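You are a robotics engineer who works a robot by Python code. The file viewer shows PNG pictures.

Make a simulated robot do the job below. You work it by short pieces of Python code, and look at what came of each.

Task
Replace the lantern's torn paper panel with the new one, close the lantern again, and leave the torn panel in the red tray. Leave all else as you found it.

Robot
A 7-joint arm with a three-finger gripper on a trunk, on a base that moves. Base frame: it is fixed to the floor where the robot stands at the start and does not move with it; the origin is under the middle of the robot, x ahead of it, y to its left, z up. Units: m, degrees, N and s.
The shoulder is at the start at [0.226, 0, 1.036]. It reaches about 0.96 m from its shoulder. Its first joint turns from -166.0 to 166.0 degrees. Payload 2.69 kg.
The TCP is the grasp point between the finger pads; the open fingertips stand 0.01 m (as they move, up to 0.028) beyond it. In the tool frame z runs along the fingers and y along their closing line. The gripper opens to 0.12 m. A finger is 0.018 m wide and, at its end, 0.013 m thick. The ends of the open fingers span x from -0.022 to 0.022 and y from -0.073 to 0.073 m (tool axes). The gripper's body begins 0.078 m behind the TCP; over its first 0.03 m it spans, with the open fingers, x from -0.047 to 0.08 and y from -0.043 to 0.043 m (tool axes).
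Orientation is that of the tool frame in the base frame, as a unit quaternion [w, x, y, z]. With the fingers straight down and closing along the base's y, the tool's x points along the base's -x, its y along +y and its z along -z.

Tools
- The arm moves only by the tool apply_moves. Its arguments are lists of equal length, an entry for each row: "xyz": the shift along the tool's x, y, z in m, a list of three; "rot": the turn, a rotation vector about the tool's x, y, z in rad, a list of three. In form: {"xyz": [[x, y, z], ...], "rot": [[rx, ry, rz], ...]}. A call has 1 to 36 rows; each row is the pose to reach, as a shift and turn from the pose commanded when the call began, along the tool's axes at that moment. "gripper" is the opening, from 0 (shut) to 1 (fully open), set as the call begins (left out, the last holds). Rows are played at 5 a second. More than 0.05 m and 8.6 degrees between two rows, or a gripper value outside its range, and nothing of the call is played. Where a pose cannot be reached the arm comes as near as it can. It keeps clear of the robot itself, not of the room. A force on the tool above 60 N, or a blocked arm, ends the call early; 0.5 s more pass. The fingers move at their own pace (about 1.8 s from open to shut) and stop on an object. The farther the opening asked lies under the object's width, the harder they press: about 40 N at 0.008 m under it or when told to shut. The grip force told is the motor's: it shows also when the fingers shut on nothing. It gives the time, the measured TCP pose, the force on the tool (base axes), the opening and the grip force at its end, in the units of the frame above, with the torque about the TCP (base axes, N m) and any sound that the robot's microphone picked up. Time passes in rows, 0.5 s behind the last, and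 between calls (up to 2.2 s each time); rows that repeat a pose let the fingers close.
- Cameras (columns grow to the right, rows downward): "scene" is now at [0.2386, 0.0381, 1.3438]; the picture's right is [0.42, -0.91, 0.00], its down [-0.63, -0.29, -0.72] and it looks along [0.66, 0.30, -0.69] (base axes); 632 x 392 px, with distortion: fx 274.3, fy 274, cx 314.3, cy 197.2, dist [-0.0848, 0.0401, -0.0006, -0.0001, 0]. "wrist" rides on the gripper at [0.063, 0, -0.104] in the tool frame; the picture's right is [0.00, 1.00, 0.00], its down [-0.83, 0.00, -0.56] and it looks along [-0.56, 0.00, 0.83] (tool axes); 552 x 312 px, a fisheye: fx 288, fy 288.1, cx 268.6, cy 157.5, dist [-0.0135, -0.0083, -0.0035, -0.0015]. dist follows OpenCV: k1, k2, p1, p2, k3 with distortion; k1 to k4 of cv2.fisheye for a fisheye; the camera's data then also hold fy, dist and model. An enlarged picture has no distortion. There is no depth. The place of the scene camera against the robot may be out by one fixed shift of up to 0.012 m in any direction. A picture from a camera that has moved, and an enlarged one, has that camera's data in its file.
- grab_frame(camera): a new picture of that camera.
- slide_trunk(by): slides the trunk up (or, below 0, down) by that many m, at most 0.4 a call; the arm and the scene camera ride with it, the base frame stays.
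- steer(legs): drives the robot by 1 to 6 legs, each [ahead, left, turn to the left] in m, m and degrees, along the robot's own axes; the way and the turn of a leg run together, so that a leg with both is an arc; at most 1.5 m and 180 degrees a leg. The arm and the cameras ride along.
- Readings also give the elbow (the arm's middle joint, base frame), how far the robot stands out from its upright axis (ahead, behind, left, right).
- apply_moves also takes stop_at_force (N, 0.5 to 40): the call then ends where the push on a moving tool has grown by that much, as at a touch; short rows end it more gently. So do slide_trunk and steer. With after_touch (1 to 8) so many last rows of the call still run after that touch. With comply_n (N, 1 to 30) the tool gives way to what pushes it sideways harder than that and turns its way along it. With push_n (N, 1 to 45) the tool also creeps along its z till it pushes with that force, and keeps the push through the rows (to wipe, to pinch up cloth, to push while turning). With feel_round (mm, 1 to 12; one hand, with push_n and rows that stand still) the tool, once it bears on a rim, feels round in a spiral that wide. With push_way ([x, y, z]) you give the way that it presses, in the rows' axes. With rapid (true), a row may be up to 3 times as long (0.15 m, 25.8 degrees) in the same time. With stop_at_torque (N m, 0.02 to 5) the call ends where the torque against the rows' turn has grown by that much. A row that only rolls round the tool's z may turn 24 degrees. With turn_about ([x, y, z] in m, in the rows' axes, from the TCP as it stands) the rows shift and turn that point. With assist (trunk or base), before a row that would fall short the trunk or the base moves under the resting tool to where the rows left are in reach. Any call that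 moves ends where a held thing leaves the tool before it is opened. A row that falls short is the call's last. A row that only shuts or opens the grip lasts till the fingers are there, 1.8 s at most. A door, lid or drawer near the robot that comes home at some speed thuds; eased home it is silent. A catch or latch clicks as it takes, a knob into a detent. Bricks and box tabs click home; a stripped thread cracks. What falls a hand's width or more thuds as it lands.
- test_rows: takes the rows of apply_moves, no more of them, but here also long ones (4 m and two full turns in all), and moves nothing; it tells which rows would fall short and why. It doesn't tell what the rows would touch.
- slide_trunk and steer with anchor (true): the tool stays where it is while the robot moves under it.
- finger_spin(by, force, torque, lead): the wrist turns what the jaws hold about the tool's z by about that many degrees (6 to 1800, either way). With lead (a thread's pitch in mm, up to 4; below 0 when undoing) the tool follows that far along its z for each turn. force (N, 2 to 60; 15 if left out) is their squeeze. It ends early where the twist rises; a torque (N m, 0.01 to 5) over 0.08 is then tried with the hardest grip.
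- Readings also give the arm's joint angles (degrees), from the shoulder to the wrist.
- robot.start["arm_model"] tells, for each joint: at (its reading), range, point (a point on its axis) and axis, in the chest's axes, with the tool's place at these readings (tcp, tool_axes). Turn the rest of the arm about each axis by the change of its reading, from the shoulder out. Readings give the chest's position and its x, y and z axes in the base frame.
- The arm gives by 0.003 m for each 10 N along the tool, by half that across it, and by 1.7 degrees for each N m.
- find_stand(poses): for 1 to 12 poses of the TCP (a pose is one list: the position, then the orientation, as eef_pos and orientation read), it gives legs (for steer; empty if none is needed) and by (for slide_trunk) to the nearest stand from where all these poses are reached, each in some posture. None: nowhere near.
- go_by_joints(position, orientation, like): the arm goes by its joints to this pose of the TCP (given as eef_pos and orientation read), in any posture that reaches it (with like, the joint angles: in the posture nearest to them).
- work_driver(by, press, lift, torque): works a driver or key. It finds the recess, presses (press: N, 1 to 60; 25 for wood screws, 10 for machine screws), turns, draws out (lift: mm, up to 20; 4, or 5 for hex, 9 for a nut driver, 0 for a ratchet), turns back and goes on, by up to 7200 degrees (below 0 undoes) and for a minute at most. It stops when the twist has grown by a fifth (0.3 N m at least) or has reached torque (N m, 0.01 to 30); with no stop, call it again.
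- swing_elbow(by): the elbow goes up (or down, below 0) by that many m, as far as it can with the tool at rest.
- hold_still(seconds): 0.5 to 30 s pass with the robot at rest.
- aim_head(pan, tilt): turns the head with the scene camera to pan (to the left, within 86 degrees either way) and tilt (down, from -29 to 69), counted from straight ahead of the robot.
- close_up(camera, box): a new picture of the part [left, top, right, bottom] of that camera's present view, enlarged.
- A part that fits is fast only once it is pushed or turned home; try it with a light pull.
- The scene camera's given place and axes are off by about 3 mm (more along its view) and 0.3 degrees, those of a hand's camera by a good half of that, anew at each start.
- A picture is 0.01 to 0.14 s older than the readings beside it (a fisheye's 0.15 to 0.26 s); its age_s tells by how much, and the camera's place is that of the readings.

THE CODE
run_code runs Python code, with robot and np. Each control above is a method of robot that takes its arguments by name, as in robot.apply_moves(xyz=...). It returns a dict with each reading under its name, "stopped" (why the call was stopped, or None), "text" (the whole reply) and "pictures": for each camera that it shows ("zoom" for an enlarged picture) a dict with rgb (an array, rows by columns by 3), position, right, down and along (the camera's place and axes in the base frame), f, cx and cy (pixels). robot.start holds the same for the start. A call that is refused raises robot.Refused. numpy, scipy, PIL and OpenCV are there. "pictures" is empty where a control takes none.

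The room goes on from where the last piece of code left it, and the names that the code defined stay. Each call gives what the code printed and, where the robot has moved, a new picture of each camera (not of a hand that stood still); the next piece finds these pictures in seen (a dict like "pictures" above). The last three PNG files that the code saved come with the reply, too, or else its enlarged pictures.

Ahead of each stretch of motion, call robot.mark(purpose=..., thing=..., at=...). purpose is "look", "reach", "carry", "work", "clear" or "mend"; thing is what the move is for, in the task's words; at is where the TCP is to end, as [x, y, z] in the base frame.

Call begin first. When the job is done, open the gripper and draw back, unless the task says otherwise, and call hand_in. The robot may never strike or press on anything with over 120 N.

Request:
begin()

```text
The code runs in /workdir/runs/start0.
time_s: 0.0
eef_pos: [0.5303, -0.0878, 1.0677]
orientation: [0.0, 0.002, 1.0, 0.0]
contact_force: [-1.0, -0.5, -0.6]
moment: [0.0, -0.02, 0.02]
finger_gap: 0.12
finger_force: 0.0
joint angles: [80.2, 105.2, -51.9, 121.3, -54.9, 111.9, -126.7]
elbow: [0.3104, -0.3305, 1.1528]
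trunk travel left (down, up): [-0.613, 0.0]
robot x, y, heading: [0.0011, 0.0007, 0.3]
stands out: [0.58, 0.306, 0.306, 0.402]
chest position: [0.125, -0.0005, 1.036]
chest axes: [[1.0, 0.0, 0.0], [0.0, 1.0, 0.0], [0.0, 0.0, 1.0]]
head pan, tilt: [24.8, 43.7]
at 0 s; pictures: scene, wrist
```

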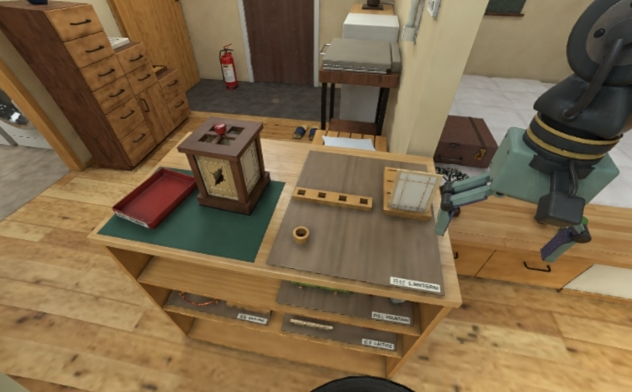

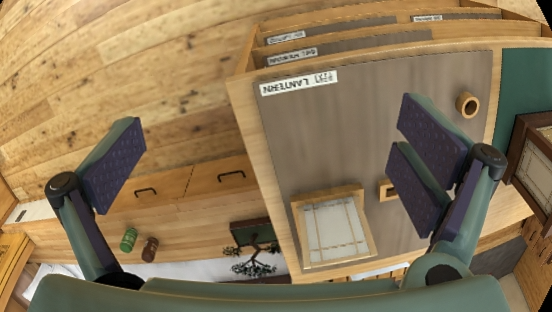

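```python
import numpy as np, cv2
from PIL import Image
print(robot.start.keys())
for k,v in robot.start.items():
    if k not in('pictures',): print(k, v)
p=robot.start['pictures']['scene']
print({k:v for k,v in p.items() if k!='rgb'})
p=robot.start['pictures']['wrist']
print({k:v for k,v in p.items() if k!='rgb'})
r=robot.close_up(camera='scene',box=[160,105,300,225])
print(r['text'])
r=robot.close_up(camera='scene',box=[280,150,460,260])
r=robot.close_up(camera='scene',box=[90,140,230,240])
```

```text
dict_keys(['stopped', 'text', 'time_s', 'eef_pos', 'orientation', 'contact_force', 'moment', 'finger_gap', 'finger_force', 'joint angles', 'elbow', 'trunk travel left (down, up)', 'robot x, y, heading', 'stands out', 'chest position', 'chest axes', 'head pan, tilt', 'pictures', 'arm_model'])
stopped None
text time_s: 0.0
eef_pos: [0.5303, -0.0878, 1.0677]
orientation: [0.0, 0.002, 1.0, 0.0]
contact_force: [-1.0, -0.5, -0.6]
moment: [0.0, -0.02, 0.02]
finger_gap: 0.12
finger_force: 0.0
joint angles: [80.2, 105.2, -51.9, 121.3, -54.9, 111.9, -126.7]
elbow: [0.3104, -0.3305, 1.1528]
trunk travel left (down, up): [-0.613, 0.0]
robot x, y, heading: [0.0011, 0.0007, 0.3]
stands out: [0.58, 0.306, 0.306, 0.402]
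chest position: [0.125, -0.0005, 1.036]
chest axes: [[1.0, 0.0, 0.0], [0.0, 1.0, 0.0], [0.0, 0.0, 1.0]]
head pan, tilt: [24.8, 43.7]
time_s 0.0
eef_pos [0.5303, -0.0878, 1.0677]
orientation [0.0, 0.002, 1.0, 0.0]
contact_force [-1.0, -0.5, -0.6]
moment [0.0, -0.02, 0.02]
finger_gap 0.12
finger_force 0.0
joint angles [80.2, 105.2, -51.9, 121.3, -54.9, 111.9, -126.7]
elbow [0.3104, -0.3305, 1.1528]
trunk travel left (down, up) [-0.613, 0.0]
robot x, y, heading [0.0011, 0.0007, 0.3]
stands out [0.58, 0.306, 0.306, 0.402]
chest position [0.125, -0.0005, 1.036]
chest axes [[1.0, 0.0, 0.0], [0.0, 1.0, 0.0], [0.0, 0.0, 1.0]]
head pan, tilt [24.8, 43.7]
arm_model {'at': [80.23, 105.21, -51.9, 121.29, -54.91, 111.87, -126.67], 'range': [[-164.0, 164.0], [-66.0, 124.0], [-147.0, 147.0], [2.0, 147.0], [-164.0, 164.0], [-115.0, 115.0], [-172.0, 172.0]], 'point': [[0.1, 0.0, 0.1], [0.1, 0.0, 0.0], [0.1177, -0.1027, 0.0283], [0.1854, -0.332, 0.1155], [0.2679, -0.2695, 0.1772], [0.4035, -0.0873, 0.2684], [0.4035, -0.0873, 0.1984]], 'axis': [[0.0, 0.0, -1.0], [-0.9855, -0.1698, 0.0], [0.1638, -0.951, 0.2624], [-0.6431, 0.0987, 0.7594], [0.5542, 0.7444, 0.3725], [-0.8022, 0.5971, 0.0001], [-0.0001, 0.0001, -1.0]], 'slides': [False, False, False, False, False, False, False], 'tcp': [0.4035, -0.0873, 0.033], 'tool_axes': [[-1.0, -0.0001, 0.0001], [-0.0001, 1.0, 0.0001], [-0.0001, 0.0001, -1.0]]}
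{'position': array([0.2386, 0.0381, 1.3438]), 'right': array([ 0.4187, -0.9081,  0.    ]), 'down': array([-0.6274, -0.2893, -0.723 ]), 'along': array([ 0.6566,  0.3027, -0.6909]), 'f': 274.3, 'cx': 314.3, 'cy': 197.2, 'fy': 274.0, 'dist': array([-0.0848,  0.0401, -0.0006, -0.0001,  0.    ]), 'model': 'radial', 'age_s': 0.07}
{'position': array([ 0.4667, -0.0867,  1.1746]), 'right': array([-0.0045,  1.    , -0.0013]), 'down': array([0.8311, 0.0045, 0.5562]), 'along': array([ 0.5561,  0.0014, -0.8311]), 'f': 288.0, 'cx': 268.6, 'cy': 157.5, 'fy': 288.1, 'dist': array([-0.0135, -0.0083, -0.0035, -0.0015]), 'model': 'fisheye', 'age_s': 0.203}
3.15 times; it has an f, cx and cy of its own
at 0 s; pictures: 002_zoom.png, 003_zoom.png, 004_zoom.png
```

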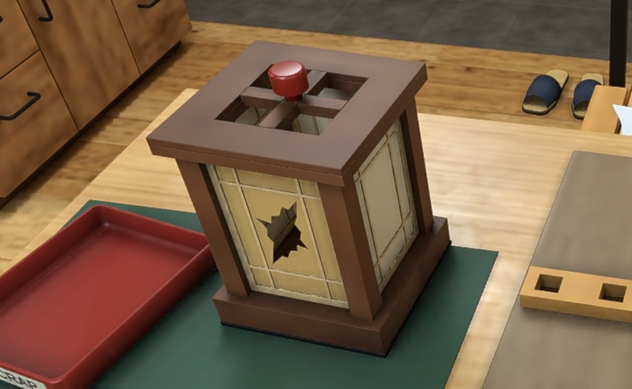

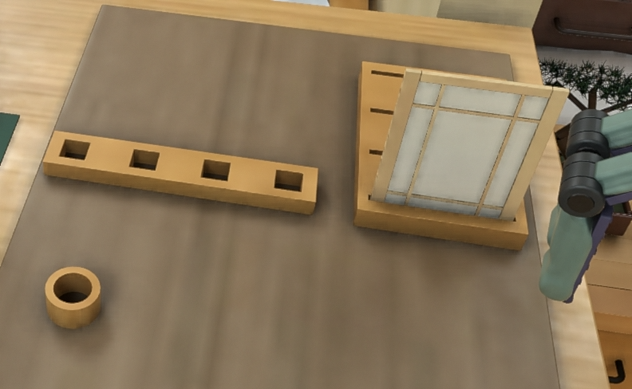

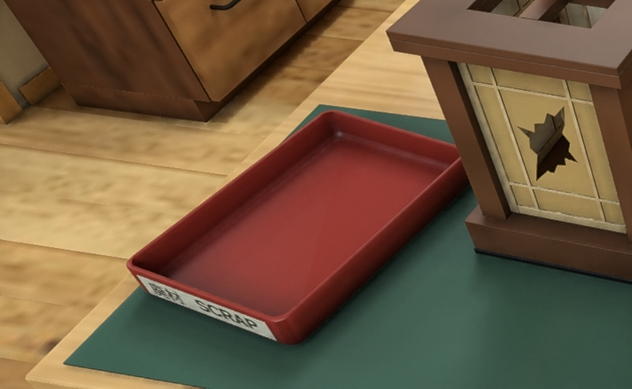

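```python
Z={}
def zoom(name,cam,box):
    r=robot.close_up(camera=cam,box=box)
    p=r['pictures']['zoom']; Z[name]=p
    Image.fromarray(np.asarray(p['rgb']).astype(np.uint8)).save(name+'.png')
    print(name,{k:v for k,v in p.items() if k!='rgb'}, p['rgb'].shape)
    return p
zoom('top0','scene',[172,110,272,172])
zoom('front0','scene',[180,150,280,220])
zoom('new0','scene',[365,158,465,222])
```

```text
top0 {'position': array([0.2386, 0.0381, 1.3438]), 'right': array([ 0.4187, -0.9081,  0.    ]), 'down': array([-0.6274, -0.2893, -0.723 ]), 'along': array([ 0.6566,  0.3027, -0.6909]), 'f': 1660.9, 'cx': 886.9, 'cy': 542.4, 'age_s': 0.07} (389, 632, 3)
front0 {'position': array([0.2386, 0.0381, 1.3438]), 'right': array([ 0.4187, -0.9081,  0.    ]), 'down': array([-0.6274, -0.2893, -0.723 ]), 'along': array([ 0.6566,  0.3027, -0.6909]), 'f': 1493.4, 'cx': 782.7, 'cy': 262.3, 'age_s': 0.07} (389, 632, 3)
new0 {'position': array([0.2386, 0.0381, 1.3438]), 'right': array([ 0.4187, -0.9081,  0.    ]), 'down': array([-0.6274, -0.2893, -0.723 ]), 'along': array([ 0.6566,  0.3027, -0.6909]), 'f': 1628.7, 'cx': -293.4, 'cy': 238.2, 'age_s': 0.07} (389, 632, 3)
at 0 s; pictures: top0.png, front0.png, new0.png
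```

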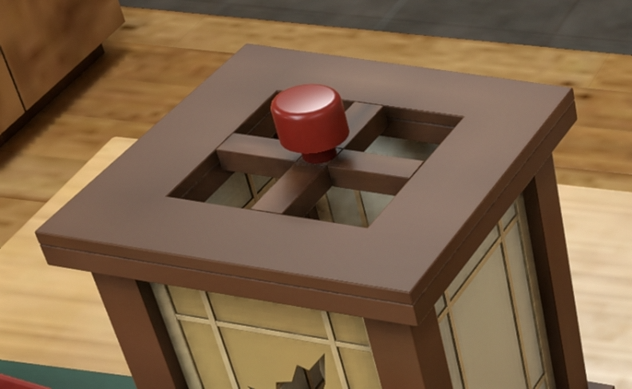

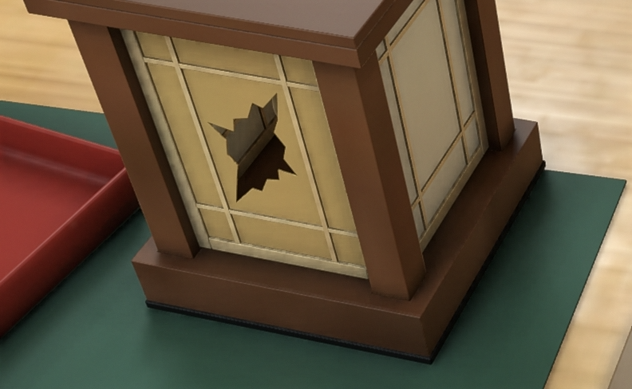

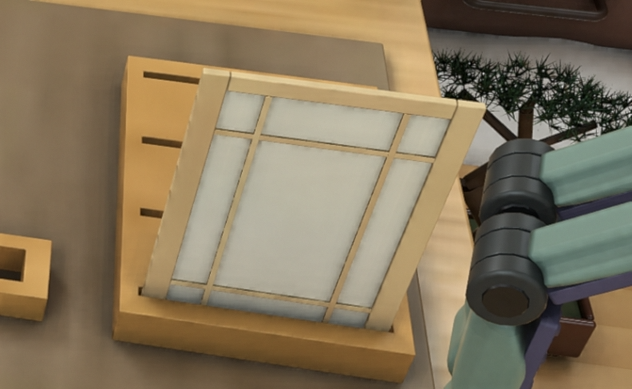

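```python
from scipy.spatial.transform import Rotation as Rot
from scipy.optimize import least_squares
def ray(p,u,v):
    m=p.get('model',None)
    fx=p['f']; fy=p.get('fy',fx)
    if m is None or 'dist' not in p:
        x=(u-p['cx'])/fx; y=(v-p['cy'])/fy
    else:
        K=np.array([[fx,0,p['cx']],[0,fy,p['cy']],[0,0,1.]])
        pt=np.array([[[u,v]]],float)
        if m=='fisheye': x,y=cv2.fisheye.undistortPoints(pt,K,np.array(p['dist'],float))[0,0]
        else: x,y=cv2.undistortPointsIter(pt,K,np.array(p['dist'],float),None,None,(3,100,1e-9))[0,0]
    d=np.array(p['along'])+x*np.array(p['right'])+y*np.array(p['down'])
    return np.array(p['position'],float), d/np.linalg.norm(d)
def proj(p,X):
    X=np.atleast_2d(X)-np.array(p['position'])
    c=np.stack([X@np.array(p['right']),X@np.array(p['down']),X@np.array(p['along'])],1)
    fx=p['f']; fy=p.get('fy',fx); m=p.get('model',None)
    K=np.array([[fx,0,p['cx']],[0,fy,p['cy']],[0,0,1.]])
    if m is None or 'dist' not in p:
        return np.stack([c[:,0]/c[:,2]*fx+p['cx'],c[:,1]/c[:,2]*fy+p['cy']],1)
    if m=='fisheye':
        return cv2.fisheye.projectPoints(c[None],np.zeros(3),np.zeros(3),K,np.array(p['dist'],float))[0][0]
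    return cv2.projectPoints(c,np.zeros(3),np.zeros(3),K,np.array(p['dist'],float))[0][:,0]
def onz(p,u,v,z):
    o,d=ray(p,u,v); return o+d*(z-o[2])/d[2]
def tri(*obs):
    A=np.zeros((3,3));b=np.zeros(3);rs=[]
    for p,u,v in obs:
        o,d=ray(p,u,v); M=np.eye(3)-np.outer(d,d); A+=M;b+=M@o; rs.append((o,M))
    X=np.linalg.solve(A,b)
    return X,[round(float(np.linalg.norm(M@(X-o))),4) for o,M in rs]
np.set_printoptions(precision=4,suppress=True)
zoom('w_new','wrist',[270,170,420,290])
zoom('w_lant','wrist',[430,70,552,230])
zoom('w_label','wrist',[220,40,380,130])
```

```text
w_new {'position': array([ 0.4667, -0.0867,  1.1746]), 'right': array([-0.0045,  1.    , -0.0013]), 'down': array([0.8311, 0.0045, 0.5562]), 'along': array([ 0.5561,  0.0014, -0.8311]), 'f': 868.6, 'cx': -4.6, 'cy': 13.7, 'age_s': 0.203} (552, 552, 3)
w_lant {'position': array([ 0.4667, -0.0867,  1.1746]), 'right': array([-0.0045,  1.    , -0.0013]), 'down': array([0.8311, 0.0045, 0.5562]), 'along': array([ 0.5561,  0.0014, -0.8311]), 'f': 503.3, 'cx': -318.2, 'cy': 301.5, 'age_s': 0.203} (552, 552, 3)
w_label {'position': array([ 0.4667, -0.0867,  1.1746]), 'right': array([-0.0045,  1.    , -0.0013]), 'down': array([0.8311, 0.0045, 0.5562]), 'along': array([ 0.5561,  0.0014, -0.8311]), 'f': 894.0, 'cx': 161.8, 'cy': 524.6, 'age_s': 0.203} (552, 552, 3)
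at 0 s; pictures: w_new.png, w_lant.png, w_label.png
```

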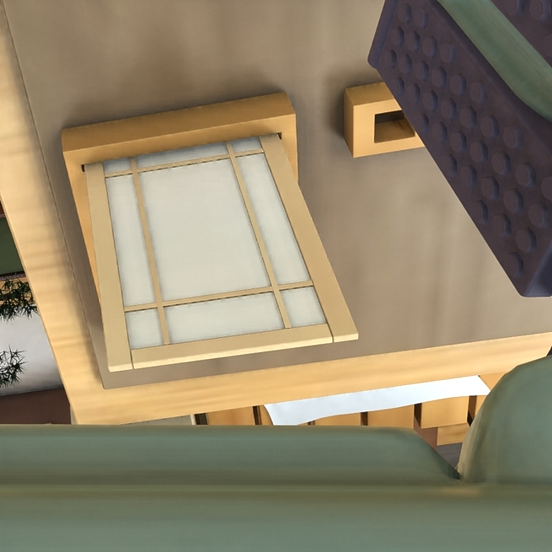

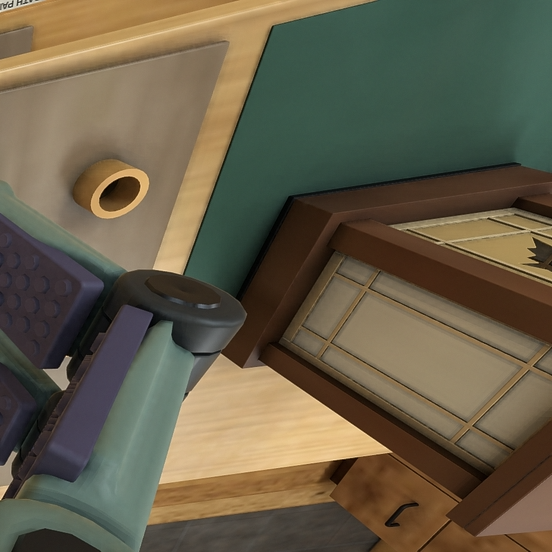

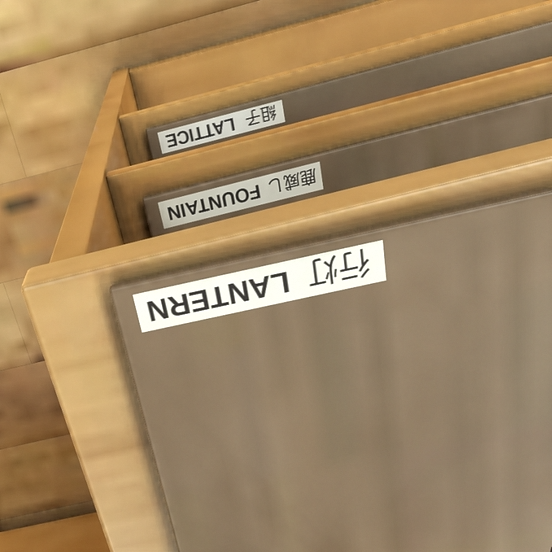

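```python
zoom('s_label','scene',[375,255,475,317])
zoom('s_cup','scene',[245,210,345,272])
zoom('s_base','scene',[180,170,280,232])
```

```text
s_label {'position': array([0.2386, 0.0381, 1.3438]), 'right': array([ 0.4187, -0.9081,  0.    ]), 'down': array([-0.6274, -0.2893, -0.723 ]), 'along': array([ 0.6566,  0.3027, -0.6909]), 'f': 1614.1, 'cx': -354.6, 'cy': -343.6, 'age_s': 0.07} (389, 632, 3)
s_cup {'position': array([0.2386, 0.0381, 1.3438]), 'right': array([ 0.4187, -0.9081,  0.    ]), 'down': array([-0.6274, -0.2893, -0.723 ]), 'along': array([ 0.6566,  0.3027, -0.6909]), 'f': 1696.7, 'cx': 436.9, 'cy': -79.3, 'age_s': 0.07} (389, 632, 3)
s_base {'position': array([0.2386, 0.0381, 1.3438]), 'right': array([ 0.4187, -0.9081,  0.    ]), 'down': array([-0.6274, -0.2893, -0.723 ]), 'along': array([ 0.6566,  0.3027, -0.6909]), 'f': 1687.6, 'cx': 843.1, 'cy': 170.6, 'age_s': 0.07} (389, 632, 3)
at 0 s; pictures: s_label.png, s_cup.png, s_base.png
```

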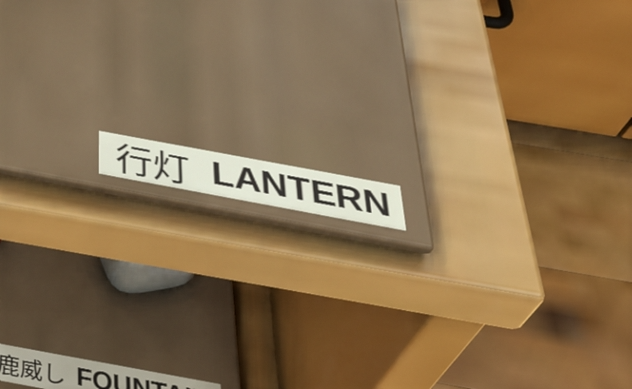

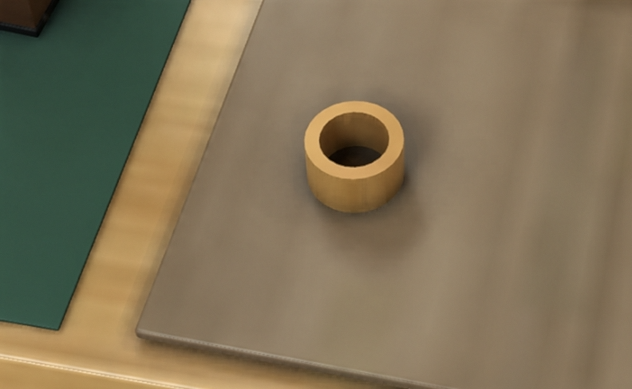

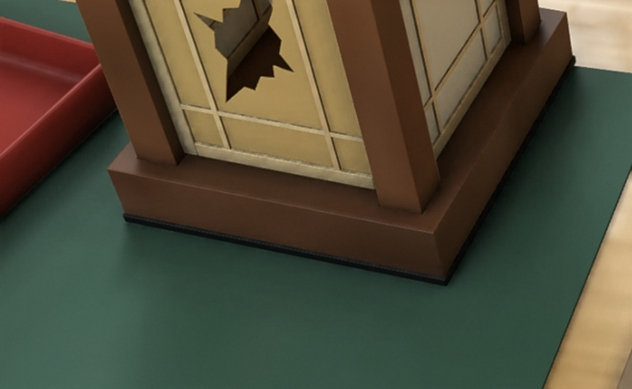

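```python
pairs={
'label near-right':(('s_label',406,230),('w_label',133,294)),
'label far-right':(('s_label',400,186),('w_label',141,333)),
'label far-left':(('s_label',99,131),('w_label',386,281)),
'label near-left':(('s_label',99,174),('w_label',383,240)),
'cup centre':(('s_cup',354,139.5),('w_lant',119.5,193.5)),
'green corner':(('s_cup',59,329),('w_lant',272,26)),
'grey corner':(('s_cup',137,331),('w_lant',228,42)),
'panel top R front':(('new0',486,108),('w_new',108,366)),
'panel top L front':(('new0',202,73),('w_new',358,334)),
'panel bot L':(('new0',142,295),('w_new',278,134)),
'panel bot R':(('new0',390,333),('w_new',84,164)),
'rack FL top':(('new0',114,312),('w_new',294,113)),
'rack FR top':(('new0',415,354),('w_new',63,150)),
'base FR bottom':(('s_base',446,284),('w_lant',291,196)),
'base FR top':(('s_base',433,232),('w_lant',333,212)),
'base BR top':(('s_base',567,11),('w_lant',246,367)),
}
for k,(a,b) in pairs.items():
    print(k,*tri((Z[a[0]],a[1],a[2]),(Z[b[0]],b[1],b[2])))
```

```text
label near-right [ 0.6018 -0.0965  0.7949] [0.0033, 0.0033]
label far-right [ 0.6213 -0.0934  0.7911] [0.0032, 0.0032]
label far-left [0.5969 0.0133 0.7912] [0.0027, 0.0027]
label near-left [0.5787 0.0092 0.7925] [0.0027, 0.0027]
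cup centre [0.6108 0.2457 0.814 ] [0.0027, 0.0027]
green corner [0.5015 0.3163 0.7866] [0.003, 0.003]
grey corner [0.5106 0.2866 0.7921] [0.0027, 0.0027]
panel top R front [ 0.83   -0.0328  0.9296] [0.0012, 0.0012]
panel top L front [0.7984 0.075  0.9346] [0.0011, 0.0011]
panel bot L [0.7975 0.0749 0.8049] [0.0021, 0.0021]
panel bot R [ 0.8249 -0.0329  0.8011] [0.0021, 0.0021]
rack FL top [0.7883 0.0844 0.7978] [0.0024, 0.0024]
rack FR top [ 0.8149 -0.0452  0.8012] [0.003, 0.003]
base FR bottom [0.6223 0.4086 0.7891] [0.0029, 0.0029]
base FR top [0.6229 0.4097 0.8204] [0.0034, 0.0034]
base BR top [0.775  0.4356 0.8238] [0.0031, 0.0031]
at 0 s; pictures: none, as the robot has not moved
```

```python
zoom('s_tray','scene',[100,155,220,235])
def sq(cx,cy,yaw,half,z):
    c,s=np.cos(yaw),np.sin(yaw)
    R=np.array([[c,-s],[s,c]])
    out={}
    for n,(a,b) in dict(FL=(-1,1),FR=(-1,-1),BR=(1,-1),BL=(1,1)).items():
        xy=np.array([cx,cy])+R@np.array([a*half,b*half]); out[n]=np.array([*xy,z])
    return out
def res(x):
    cx,cy,yaw,hb,zb,hc,zc=x; r=[]
    B=sq(cx,cy,yaw,hb,zb); B0=sq(cx,cy,yaw,hb,0.7885); C=sq(cx,cy,yaw,hc,zc)
    for n,uv in dict(FL=(108,170),FR=(433,232),BR=(567,11)).items(): r+=list(proj(Z['s_base'],B[n])[0]-uv)
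    for n,uv in dict(FL=(124,221),FR=(446,285),BR=(576,64)).items(): r+=list(proj(Z['s_base'],B0[n])[0]-uv)
    for n,uv in dict(FL=(36,233),BL=(247,43),BR=(574,87),FR=(412,293)).items(): r+=list(proj(Z['top0'],C[n])[0]-uv)
    return r
s=least_squares(res,[0.68,0.5,0.2,0.08,0.82,0.085,0.98]); print(s.x,np.degrees(s.x[2]),np.round(s.fun,1))
cx,cy=s.x[:2]
for nm,uv in dict(knobtop=(306,99),stem=(319,157),).items():
    o,d=ray(Z['top0'],*uv); t=((np.array([cx,cy])-o[:2])@d[:2])/(d[:2]@d[:2]); print(nm,o+t*d,t, 'mm/px',t/1661*1000)
```

```text
s_tray {'position': array([0.2386, 0.0381, 1.3438]), 'right': array([ 0.4187, -0.9081,  0.    ]), 'down': array([-0.6274, -0.2893, -0.723 ]), 'along': array([ 0.6566,  0.3027, -0.6909]), 'f': 1280.8, 'cx': 1058.9, 'cy': 204.7, 'age_s': 0.07} (389, 632, 3)
[0.6897 0.5031 0.1795 0.0795 0.8216 0.0793 0.9864] 10.285753073134302 [-1.5 -0.6  1.3  0.9  1.3 -0.2  4.1  0.3  0.7 -0.1 -0.4 -2.  -2.  -0.1
  0.   1.6 -0.4  0.7 -2.3 -0.5]
knobtop [0.69   0.5028 1.0121] 0.7277770615118707 mm/px 0.4381559671955874
stem [0.6893 0.5034 0.986 ] 0.740053160539967 mm/px 0.44554675529197285
at 0 s; pictures: s_tray.png
```

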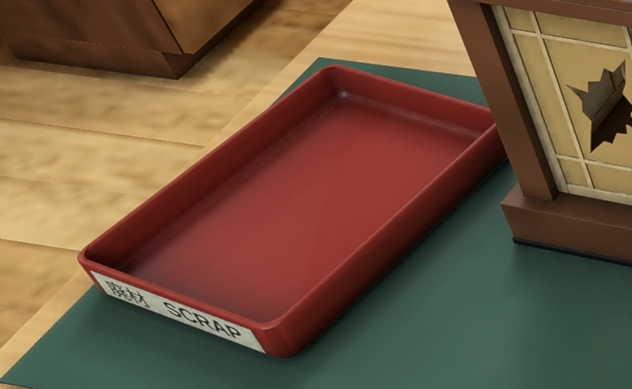

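```python
for nm,uv in dict(FL=(74,256),FR=(273,336),BL=(329,61),BRish=(497,108),R2=(500,128)).items():
    print(nm,onz(Z['s_tray'],*uv,0.813))
print('bottom FR',onz(Z['s_tray'],283,359,0.7885))
S=robot.start['pictures']['scene']
for nm,uv in dict(tFL=(88,236),tFR=(461,303),tBL=(188,132),tBR=(433,158),greyBL=(310,151),barL=(292,197),barR=(371,209)).items():
    print(nm,onz(S,*uv,0.787))
def Rdown(yaw):  # fingers down; yaw = heading of -x_tool
    return Rot.from_euler('z',yaw,degrees=True)*Rot.from_matrix(np.diag([-1.,1,-1]))
def q(R):
    x,y,z,w=R.as_quat(); return [w,x,y,z]
for yaw in (100,-80):
    poses=[[0.69,0.503,1.0]+q(Rdown(yaw)),[0.63,0.493,0.96]+q(Rdown(yaw)),[0.63,0.493,1.14]+q(Rdown(yaw)),[0.815,0.02,0.92]+q(Rdown(yaw+4)),[0.815,0.02,1.1]+q(Rdown(yaw+4)),[0.66,0.12,0.83]+q(Rdown(yaw))]
    print(robot.find_stand(poses=poses)['text'])
```

```text
FL [0.4668 0.7677 0.813 ]
FR [0.4713 0.6142 0.813 ]
BL [0.6637 0.7803 0.813 ]
BRish [0.6726 0.6412 0.813 ]
R2 [0.6578 0.6252 0.813 ]
bottom FR [0.4723 0.6219 0.7885]
tFL [0.3805 0.7646 0.787 ]
tFR [ 0.6011 -0.1405  0.787 ]
tBL [0.8998 0.9019 0.787 ]
tBR [ 1.1243 -0.0139  0.787 ]
greyBL [0.9788 0.3963 0.787 ]
barL [0.7411 0.342  0.787 ]
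barR [0.7909 0.1165 0.787 ]
legs: [[0.15, 0.15, 0.0]]
by: 0.0
legs: [[0.15, 0.15, 0.0]]
by: 0.0
at 0 s; pictures: scene, wrist
```

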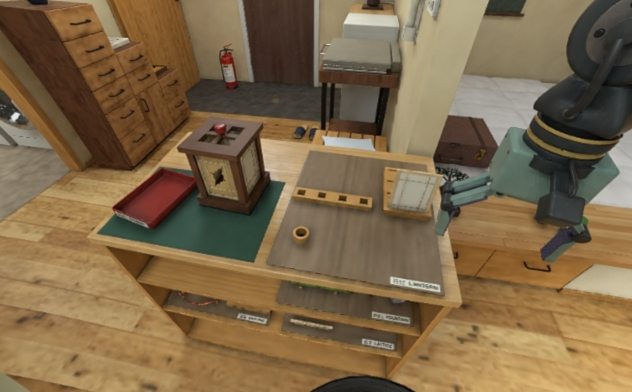

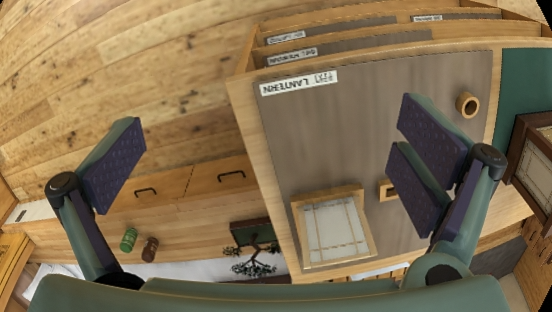

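```python
AM=robot.start['arm_model']
def fk(j):
    T=np.eye(4); pts=[]
    for i in range(7):
        p=np.array(AM['point'][i]);a=np.array(AM['axis'][i]);a=a/np.linalg.norm(a)
        pts.append((T@np.r_[p,1])[:3])
        R=Rot.from_rotvec(a*np.radians(j[i]-AM['at'][i])).as_matrix()
        M=np.eye(4);M[:3,:3]=R;M[:3,3]=p-R@p;T=T@M
    return (T@np.r_[AM['tcp'],1])[:3], T[:3,:3]@np.array(AM['tool_axes']).T, np.array(pts)
def Rq(o): return Rot.from_quat([o[1],o[2],o[3],o[0]])
def rel(P0,R0,poses):
    xyz=[list(map(float,R0.inv().apply(np.array(P)-P0))) for P,R in poses]
    rot=[list(map(float,(R0.inv()*R).as_rotvec())) for P,R in poses]
    return xyz,rot
P0=np.array(robot.start['eef_pos']);R0=Rq(robot.start['orientation'])
def tilt(R,deg,yaw): # pitch the fingers forward (towards heading yaw)
    ax=np.array([np.sin(np.radians(yaw)),-np.cos(np.radians(yaw)),0])
    return Rot.from_rotvec(ax*np.radians(deg))*R
def trial(u0,v0,head,gy):
    a=np.radians(13.5); B=np.array([u0*np.cos(a)-v0*np.sin(a),u0*np.sin(a)+v0*np.cos(a),0]); H=Rot.from_euler('z',head,degrees=True)
    W=[([0.69,0.503,1.08],Rdown(gy)),([0.69,0.503,1.0],Rdown(gy)),([0.69,0.503,1.06],Rdown(gy)),([0.675,0.10,1.0],Rdown(gy)),([0.675,0.10,0.83],Rdown(gy)),([0.65,0.3,1.03],Rdown(gy)),([0.63,0.493,0.96],Rdown(gy)),([0.63,0.493,1.13],Rdown(gy)),([0.55,0.7,1.05],tilt(Rdown(gy-7),35,3)),([0.53,0.7,0.845],tilt(Rdown(gy-7),65,3)),([0.5,0.65,1.05],tilt(Rdown(gy-7),35,3)),([0.6,0.35,1.08],Rdown(gy)),([0.815,0.02,0.97],Rdown(gy+4))]
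    poses=[(H.inv().apply(np.array(P)-B),H.inv()*R) for P,R in W]
    xyz,rot=rel(P0,R0,poses)
    try: t=robot.test_rows(xyz=xyz,rot=rot)['text']
    except robot.Refused as e: t='REF '+str(e)
    print(u0,v0,head,gy,B,t)
for gy in (-80,100):
    for u0,v0 in((0.12,0.2),(0.08,0.22),(0.12,0.28)):
        trial(u0,v0,13.5,gy)
```

```text
0.12 0.2 13.5 -80 [0.07   0.2225 0.    ] every row is in reach
0.08 0.22 13.5 -80 [0.0264 0.2326 0.    ] every row is in reach
0.12 0.28 13.5 -80 [0.0513 0.3003 0.    ] every row is in reach
0.12 0.2 13.5 100 [0.07   0.2225 0.    ] would fall short: row 1, 2, 3, 4, 5, 6, 7, 8, 9, 12, 13 (row 1: joint 6, 7 at its end (1 is at the shoulder); short by 0.069 m and 24.0 degrees; another posture of the arm reaches the last pose; with assist the robot looks for a place from which the rows are in reach)
0.08 0.22 13.5 100 [0.0264 0.2326 0.    ] would fall short: row 1, 2, 3, 4, 5, 6, 7, 8, 9, 12, 13 (row 1: joint 6, 7 at its end (1 is at the shoulder); short by 0.09 m and 30.0 degrees; another posture of the arm reaches the last pose; with assist the robot looks for a place from which the rows are in reach)
0.12 0.28 13.5 100 [0.0513 0.3003 0.    ] would fall short: row 1, 2, 3, 4, 5, 6, 7, 8, 9, 12, 13 (row 1: joint 6, 7 at its end (1 is at the shoulder); short by 0.07 m and 32.0 degrees; another posture of the arm reaches the last pose; with assist the robot looks for a place from which the rows are in reach)
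at 0 s; pictures: scene, wrist
```

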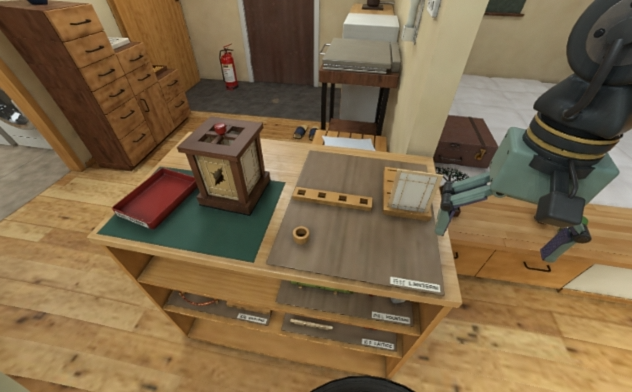

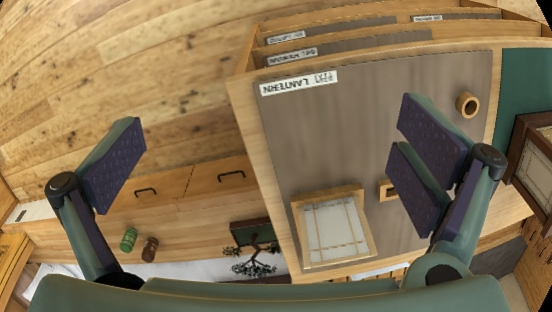

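```python
robot.mark(purpose='reach',thing="lantern's top",at=[0.597,0.30,1.068])
r=robot.steer(legs=[[0.0913,0.252,13.5]]); print(r['text'])
r=robot.aim_head(pan=3,tilt=48); print(r['text'])
```

```text
time_s: 2.6
eef_pos: [0.596, 0.294, 1.0691]
orientation: [0.001, -0.116, 0.993, 0.0]
contact_force: [-0.2, -0.5, -0.2]
moment: [0.04, -0.02, 0.0]
finger_gap: 0.12
finger_force: 0.0
joint angles: [80.2, 105.2, -51.9, 121.3, -54.9, 111.9, -126.7]
elbow: [0.438, 0.0059, 1.1509]
trunk travel left (down, up): [-0.613, 0.0]
robot x, y, heading: [0.0571, 0.2575, 13.2]
stands out: [0.58, 0.306, 0.306, 0.403]
chest position: [0.1824, 0.2845, 1.0361]
chest axes: [[0.9733, 0.2296, 0.0002], [-0.2296, 0.9733, 0.0004], [-0.0001, -0.0004, 1.0]]
head pan, tilt: [24.8, 43.7]
time_s: 3.9
eef_pos: [0.5956, 0.2956, 1.0687]
orientation: [0.001, -0.116, 0.993, 0.0]
contact_force: [-0.4, -0.2, 0.0]
moment: [0.01, -0.01, 0.02]
finger_gap: 0.12
finger_force: 0.1
joint angles: [80.2, 105.2, -51.9, 121.3, -54.9, 111.9, -126.7]
elbow: [0.438, 0.0059, 1.1509]
trunk travel left (down, up): [-0.613, 0.0]
robot x, y, heading: [0.0572, 0.2579, 13.2]
stands out: [0.58, 0.306, 0.306, 0.402]
chest position: [0.1836, 0.2868, 1.0365]
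chest axes: [[0.9732, 0.2298, 0.0], [-0.2298, 0.9732, 0.0], [0.0, 0.0, 1.0]]
head pan, tilt: [3.1, 48.0]
at 4 s; pictures: scene, wrist
```

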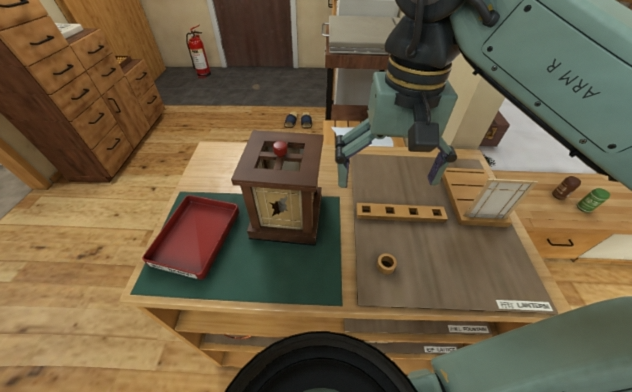

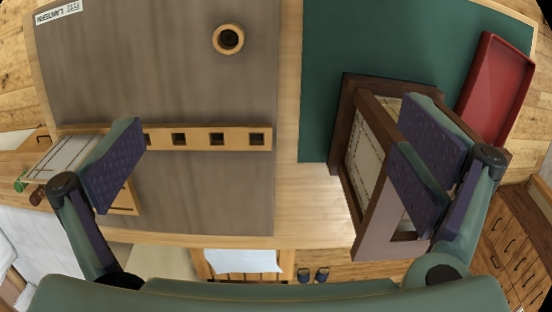

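```python
S1=seen['scene'];W1=seen['wrist']
print({k:v for k,v in S1.items() if k!='rgb'});print({k:v for k,v in W1.items() if k!='rgb'})
zoom('top1','scene',[226,128,330,192])
zoom('front1','scene',[232,182,336,248])
zoom('new1','scene',[438,164,542,230])
```

```text
{'position': array([0.2953, 0.3183, 1.3371]), 'right': array([ 0.2822, -0.9594,  0.    ]), 'down': array([-0.7131, -0.2097, -0.6689]), 'along': array([ 0.6417,  0.1888, -0.7433]), 'f': 274.3, 'cx': 314.3, 'cy': 197.2, 'fy': 274.0, 'dist': array([-0.0848,  0.0401, -0.0006, -0.0001,  0.    ]), 'model': 'radial', 'age_s': 0.094}
{'position': array([0.5341, 0.2801, 1.1735]), 'right': array([-0.2339,  0.9722,  0.0004]), 'down': array([0.8081, 0.1942, 0.5562]), 'along': array([ 0.5407,  0.1305, -0.831 ]), 'f': 288.0, 'cx': 268.6, 'cy': 157.5, 'fy': 288.1, 'dist': array([-0.0135, -0.0083, -0.0035, -0.0015]), 'model': 'fisheye', 'age_s': 0.194}
top1 {'position': array([0.2953, 0.3183, 1.3371]), 'right': array([ 0.2822, -0.9594,  0.    ]), 'down': array([-0.7131, -0.2097, -0.6689]), 'along': array([ 0.6417,  0.1888, -0.7433]), 'f': 1643.6, 'cx': 536.5, 'cy': 420.4, 'age_s': 0.094} (389, 632, 3)
front1 {'position': array([0.2953, 0.3183, 1.3371]), 'right': array([ 0.2822, -0.9594,  0.    ]), 'down': array([-0.7131, -0.2097, -0.6689]), 'along': array([ 0.6417,  0.1888, -0.7433]), 'f': 1599.7, 'cx': 494.8, 'cy': 89.4, 'age_s': 0.094} (389, 632, 3)
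new1 {'position': array([0.2953, 0.3183, 1.3371]), 'right': array([ 0.2822, -0.9594,  0.    ]), 'down': array([-0.7131, -0.2097, -0.6689]), 'along': array([ 0.6417,  0.1888, -0.7433]), 'f': 1549.1, 'cx': -710.2, 'cy': 195.1, 'age_s': 0.094} (389, 632, 3)
at 4 s; pictures: top1.png, front1.png, new1.png
```

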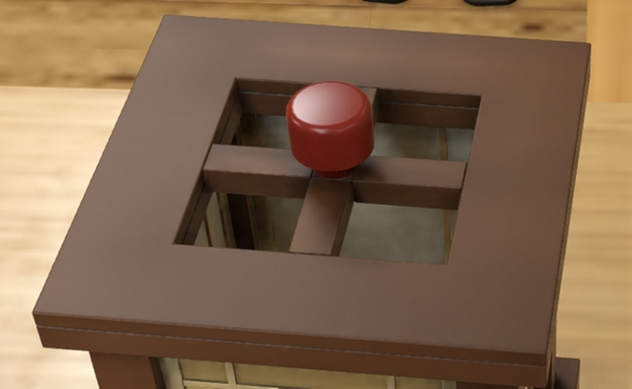

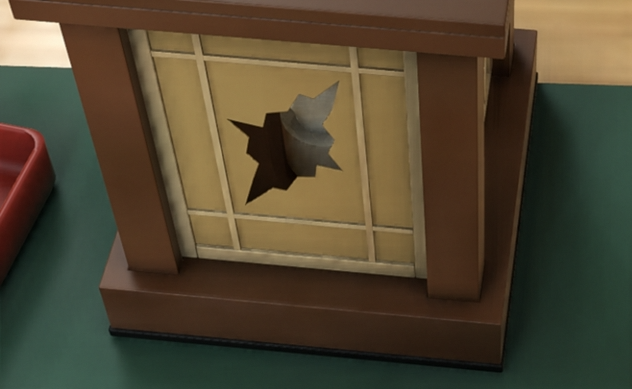

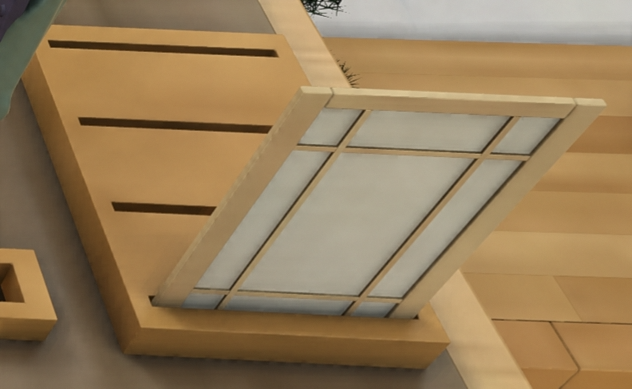

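```python
zoom('tray1','scene',[120,190,270,285])
zoom('w1_cup','wrist',[170,10,310,160])
zoom('w1_lant','wrist',[290,60,450,270])
```

```text
tray1 {'position': array([0.2953, 0.3183, 1.3371]), 'right': array([ 0.2822, -0.9594,  0.    ]), 'down': array([-0.7131, -0.2097, -0.6689]), 'along': array([ 0.6417,  0.1888, -0.7433]), 'f': 1079.7, 'cx': 801.0, 'cy': 28.9, 'age_s': 0.094} (389, 632, 3)
w1_cup {'position': array([0.5341, 0.2801, 1.1735]), 'right': array([-0.2339,  0.9722,  0.0004]), 'down': array([0.8081, 0.1942, 0.5562]), 'along': array([ 0.5407,  0.1305, -0.831 ]), 'f': 915.9, 'cx': 384.4, 'cy': 543.4, 'age_s': 0.194} (552, 552, 3)
w1_lant {'position': array([0.5341, 0.2801, 1.1735]), 'right': array([-0.2339,  0.9722,  0.0004]), 'down': array([0.8081, 0.1942, 0.5562]), 'along': array([ 0.5407,  0.1305, -0.831 ]), 'f': 608.4, 'cx': 12.6, 'cy': 253.4, 'age_s': 0.194} (552, 552, 3)
at 4 s; pictures: tray1.png, w1_cup.png, w1_lant.png
```

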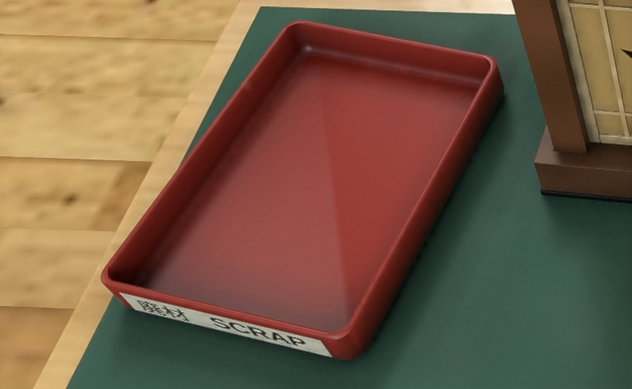

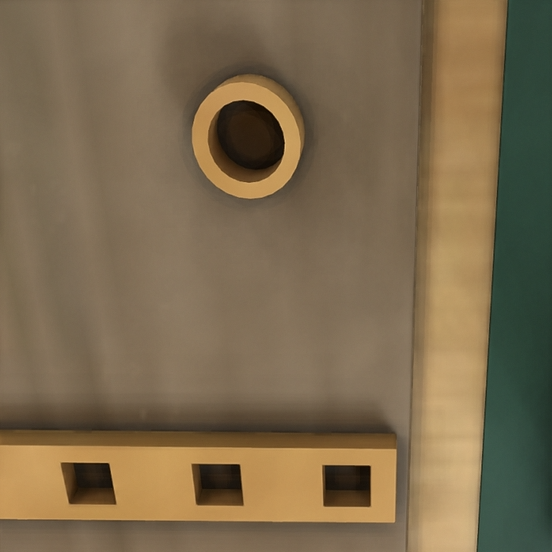

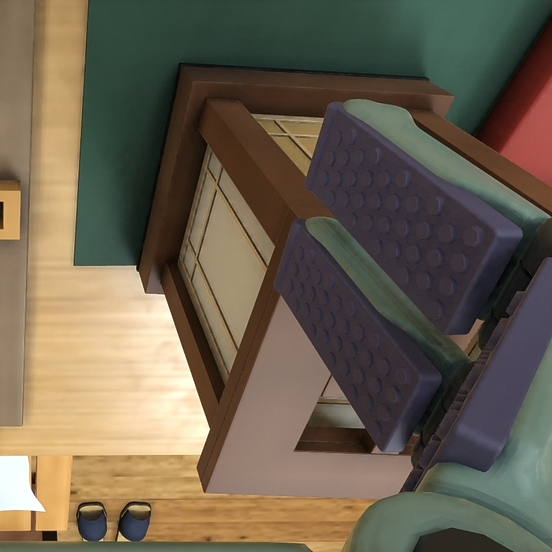

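```python
OBS={
'lab1':[('s_label',406,230),('w_label',133,294)],
'lab2':[('s_label',400,186),('w_label',141,333)],
'lab3':[('s_label',99,131),('w_label',386,281)],
'lab4':[('s_label',99,174),('w_label',383,240)],
'cup':[('s_cup',354,139.5),('w_lant',119.5,193.5),('w1_cup',246.5,141)],
'green':[('s_cup',59,329),('w_lant',272,26)],
'pTR':[('new0',486,108),('w_new',108,366),('new1',606,106)],
'pTL':[('new0',202,73),('w_new',358,334),('new1',300,93)],
'pBL':[('new0',142,295),('w_new',278,134),('new1',153,305)],
'pBR':[('new0',390,333),('w_new',84,164),('new1',414,318)],
'rFL':[('new0',114,312),('w_new',294,113),('new1',140,328)],
'rFR':[('new0',415,354),('w_new',63,150),('new1',449,342)],
'bFR0':[('s_base',446,284),('w_lant',291,196),('front1',502,371),('w1_lant',180,63)],
'bFR':[('s_base',433,232),('front1',502,325),('w1_lant',192,80)],
'bBR':[('s_base',567,11),('w_lant',246,367),('front1',537,31),('w1_lant',145,293)],
'bFL':[('s_base',108,170),('front1',100,289),('w1_lant',453,95)],
'cBR':[('top0',574,87),('top1',591,43),('w1_lant',205,492)],
'cFR':[('top0',412,293),('top1',546,352)],
'cFL':[('top0',36,233),('top1',33,313)],
'cBL':[('top0',247,43),('top1',164,14)],
'knob':[('top0',306,99),('top1',328,103)],
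}
def iswrist(n): return n.startswith('w')
def corr(p,c):
    A=np.stack([p['right'],p['down'],p['along']],1)
    A2=A@Rot.from_rotvec(c[3:6]).as_matrix()
    g=dict(p); g['position']=np.array(p['position'])+A@c[:3]; g['right'],g['down'],g['along']=A2.T
    return g
def bundle(OBS,verbose=True):
    names=list(OBS)
    X0=[tri(*[(Z[n],u,v) for n,u,v in OBS[k]])[0] for k in names]
    key=lambda n:tuple(np.round(Z[n]['position'],4))
    views=sorted({key(n) for k in names for n,_,_ in OBS[k]})
    def f(x):
        cs,cw=x[:6],x[6:12]; dv=x[12:12+3*len(views)].reshape(-1,3); X=x[12+3*len(views):].reshape(-1,3); r=[]
        C={}
        for k,Xk in zip(names,X):
            for n,u,v in OBS[k]:
                if n not in C:
                    C[n]=corr(Z[n],cw if iswrist(n) else cs); C[n]['position']=C[n]['position']+dv[views.index(key(n))]
                r+=list((proj(C[n],Xk)[0]-(u,v))/1.3)
        r+=list(cs[:3]/0.007)+list(cs[3:]/0.005)+list(cw[:3]/0.0017)+list(cw[3:]/0.003)+list(dv.ravel()/0.0007)
        return np.array(r)
    s=least_squares(f,np.r_[np.zeros(12+3*len(views)),np.ravel(X0)],x_scale=0.001)
    X=s.x[12+3*len(views):].reshape(-1,3)
    if verbose:
        print('scene',s.x[:6],'wrist',s.x[6:12],'rms',np.sqrt(np.mean(s.fun**2)),'max',np.abs(s.fun).max()); print(s.x[12:12+3*len(views)].reshape(-1,3))
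        for k,Xk in zip(names,X): print(k,Xk)
    return s.x[:6],s.x[6:12],dict(zip(names,X))
CS,CW,PT=bundle(OBS)
cc=np.mean([PT[k] for k in('cBR','cFR','cFL','cBL')],0);print(cc)
for a,b in(('cFR','cBR'),('cFL','cBL'),('cFR','cFL'),('cBR','cBL'),('bFR','bBR'),('bFR','bFL'),('pTR','pTL'),('pBR','pBL'),('rFR','rFL')):
    d=PT[b]-PT[a];print(a,b,np.linalg.norm(d),np.degrees(np.arctan2(d[1],d[0])))
```

```text
scene [-0.0007  0.0023 -0.0055 -0.0036  0.0011 -0.0034] wrist [-0.0001  0.0003  0.0003 -0.0007 -0.0001 -0.0008] rms 0.4679262345511037 max 2.654064839616563
[[-0.0001  0.0001  0.    ]
 [ 0.0001 -0.0001 -0.    ]
 [-0.0001  0.     -0.0004]
 [ 0.0002  0.      0.0003]]
lab1 [ 0.6023 -0.0993  0.79  ]
lab2 [ 0.6215 -0.096   0.7869]
lab3 [0.5961 0.0115 0.7881]
lab4 [0.5779 0.0074 0.7889]
cup [0.6098 0.2457 0.8103]
green [0.5002 0.3179 0.781 ]
pTR [ 0.8171 -0.0346  0.9369]
pTL [0.7928 0.0726 0.9365]
pBL [0.7938 0.0727 0.8061]
pBR [ 0.8178 -0.0348  0.8062]
rFL [0.7779 0.0799 0.8065]
rFR [ 0.8083 -0.047   0.8062]
bFR0 [0.6217 0.4106 0.7841]
bFR [0.6217 0.4108 0.8174]
bBR [0.7773 0.4394 0.8179]
bFL [0.5939 0.5683 0.815 ]
cBR [0.7795 0.4402 0.9829]
cFR [0.6244 0.4121 0.9816]
cFL [0.5945 0.5687 0.9822]
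cBL [0.7514 0.5978 0.9827]
knob [0.6879 0.505  1.0082]
[0.6874 0.5047 0.9824]
cFR cBR 0.15756614258947937 10.251661743969631
cFL cBL 0.159557152590203 10.489807776764001
cFR cFL 0.1593922051773356 100.81415704226895
cBR cBL 0.1600474969346211 100.0978621053744
bFR bBR 0.158210466984355 10.431355406351233
bFR bFL 0.16002175244912512 100.00907249591798
pTR pTL 0.10989917406909806 102.7606053667175
pBR pBL 0.11020058156099746 102.58777093720182
rFR rFL 0.13051815227386016 103.48022404809574
at 4 s; pictures: none, as the robot has not moved
```

```python
from scipy.spatial.transform import Slerp
CMD={'P':np.array([0.5956,0.2948,1.0692]),'R':Rdown(13.3)}
LOG=[]
def plan(wps,vmax=0.04,wmax=7.0,rad=0.04,acc=3,start=None):
    pts=[start or (CMD['P'],CMD['R'])]+[(np.array(P,float),R) for P,R in wps]
    Rref=pts[0][1]
    V=[np.r_[P,(R*Rref.inv()).as_rotvec()] for P,R in pts]
    rads=rad if hasattr(rad,'__len__') else [rad]*len(V)
    D=[V[0]]
    for i in range(1,len(V)-1):
        a,b,c=V[i-1],V[i],V[i+1]; la=max(np.linalg.norm((b-a)[:3]),1e-6); lc=max(np.linalg.norm((c-b)[:3]),1e-6)
        fa=min(rads[i-1]/la,0.5 if i>1 else 0.9); fc=min(rads[i-1]/lc,0.5 if i<len(V)-2 else 0.9)
        p0=b+(a-b)*fa; p2=b+(c-b)*fc
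        D+=list(np.linspace(D[-1],p0,30)[1:])
        D+=[(1-t)**2*p0+2*t*(1-t)*b+t*t*p2 for t in np.linspace(0,1,30)[1:]]
    D+=list(np.linspace(D[-1],V[-1],30)[1:]); D=np.array(D)
    d=np.diff(D,axis=0)
    ds=np.maximum(np.linalg.norm(d[:,:3],axis=1)/vmax,np.degrees(np.linalg.norm(d[:,3:],axis=1))/wmax)+1e-9
    s=np.r_[0,np.cumsum(ds)]; L=s[-1]
    n=1
    while True:
        k=np.arange(n)+0.5; w=np.minimum(1,np.minimum(k,n-k)/acc)
        if w.sum()>=L or n>200: break
        n+=1
    ss=np.cumsum(w)/w.sum()*L
    out=np.stack([np.interp(ss,s,D[:,i]) for i in range(6)],1)
    return [(o[:3],Rot.from_rotvec(o[3:])*Rref) for o in out]
def show(r,keys=('stopped','eef_pos','orientation','contact_force','moment','finger_gap','finger_force','joint angles','elbow')):
    print(r['text'])
def play(poses,**kw):
    xyz,rot=rel(CMD['P'],CMD['R'],poses)
    r=robot.apply_moves(xyz=xyz,rot=rot,**kw)
    if r['stopped'] is None and not any(k in kw for k in('push_n','comply_n')):
        CMD['P'],CMD['R']=np.array(poses[-1][0]),poses[-1][1]
    else:
        CMD['P'],CMD['R']=np.array(r['eef_pos']),Rq(r['orientation'])
    LOG.append((CMD['P'].copy(),CMD['R'],r)); show(r)
    print('cmd',CMD['P'],'meas-cmd mm',np.round((np.array(r['eef_pos'])-CMD['P'])*1000,1),'deg',np.round(np.degrees((Rq(r['orientation'])*CMD['R'].inv()).as_rotvec()),2))
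    return r
def test(poses):
    xyz,rot=rel(CMD['P'],CMD['R'],poses); t=robot.test_rows(xyz=xyz,rot=rot)['text']; print(len(poses),t); return t
LY=10.3; RG=Rdown(LY-90); KN=np.array([0.6874,0.5047,1.008])
pl=plan([([KN[0],KN[1],1.062],RG)])
test(pl)
robot.mark(purpose='reach',thing="lantern's top, by its red knob",at=[KN[0],KN[1],1.013])
r=play(pl,gripper=0.45)
```

```text
17 every row is in reach
time_s: 7.9
eef_pos: [0.6872, 0.5029, 1.0613]
orientation: [0.0, 0.642, 0.767, -0.002]
contact_force: [0.3, 0.3, 0.1]
moment: [-0.01, -0.01, -0.01]
finger_gap: 0.054
finger_force: 0.1
joint angles: [44.1, 115.7, -71.5, 99.1, -60.8, 102.5, -24.4]
elbow: [0.5739, 0.1744, 1.2041]
joints allow a turn about the tool's z of: [200.0, -150.0]
trunk travel left (down, up): [-0.613, 0.0]
robot x, y, heading: [0.0571, 0.2579, 13.2]
stands out: [0.716, 0.306, 0.306, 0.306]
chest position: [0.1835, 0.2867, 1.0367]
chest axes: [[0.9732, 0.2298, 0.0001], [-0.2298, 0.9732, 0.0], [-0.0001, 0.0, 1.0]]
head pan, tilt: [3.1, 48.0]
cmd [0.6874 0.5047 1.062 ] meas-cmd mm [-0.2 -1.8 -0.7] deg [-0.18  0.15 -0.16]
at 8 s; pictures: scene, wrist
```

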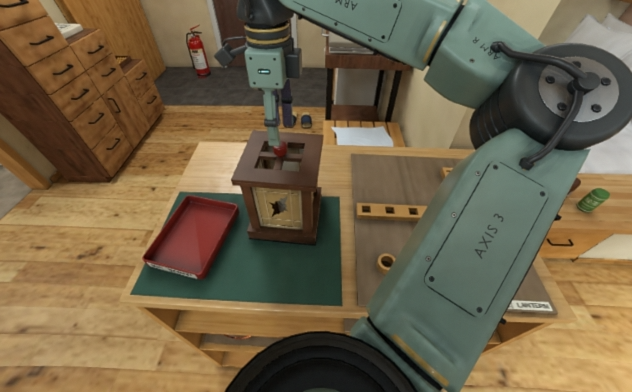

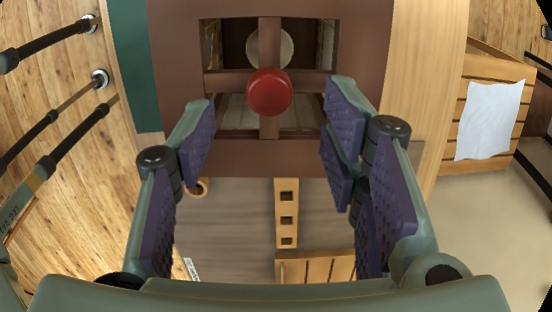

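```python
zoom('w2_knob','wrist',[170,0,380,190])
zoom('s2_f','scene',[240,95,320,175])
p=corr(Z['w2_knob'],CW)
print(proj(p,KN),proj(p,[PT['cFR'],PT['cBR']]))
print(onz(seen['wrist'],269,91,1.008))
```

```text
w2_knob {'position': array([0.6753, 0.5668, 1.1663]), 'right': array([ 0.9834,  0.1812, -0.0051]), 'down': array([ 0.1532, -0.816 ,  0.5574]), 'along': array([ 0.0968, -0.5489, -0.8302]), 'f': 637.3, 'cx': 256.9, 'cy': 446.0, 'age_s': 0.178} (552, 552, 3)
s2_f {'position': array([0.2953, 0.3182, 1.3373]), 'right': array([ 0.282 , -0.9594,  0.    ]), 'down': array([-0.7131, -0.2096, -0.669 ]), 'along': array([ 0.6418,  0.1887, -0.7433]), 'f': 1307.3, 'cx': 482.1, 'cy': 495.3, 'age_s': 0.078} (389, 632, 3)
[[262.9409 307.6458]] [[ 46.1579 486.8824]
 [478.5408 491.9437]]
[0.6855 0.5081 1.008 ]
at 8 s; pictures: w2_knob.png, s2_f.png
```

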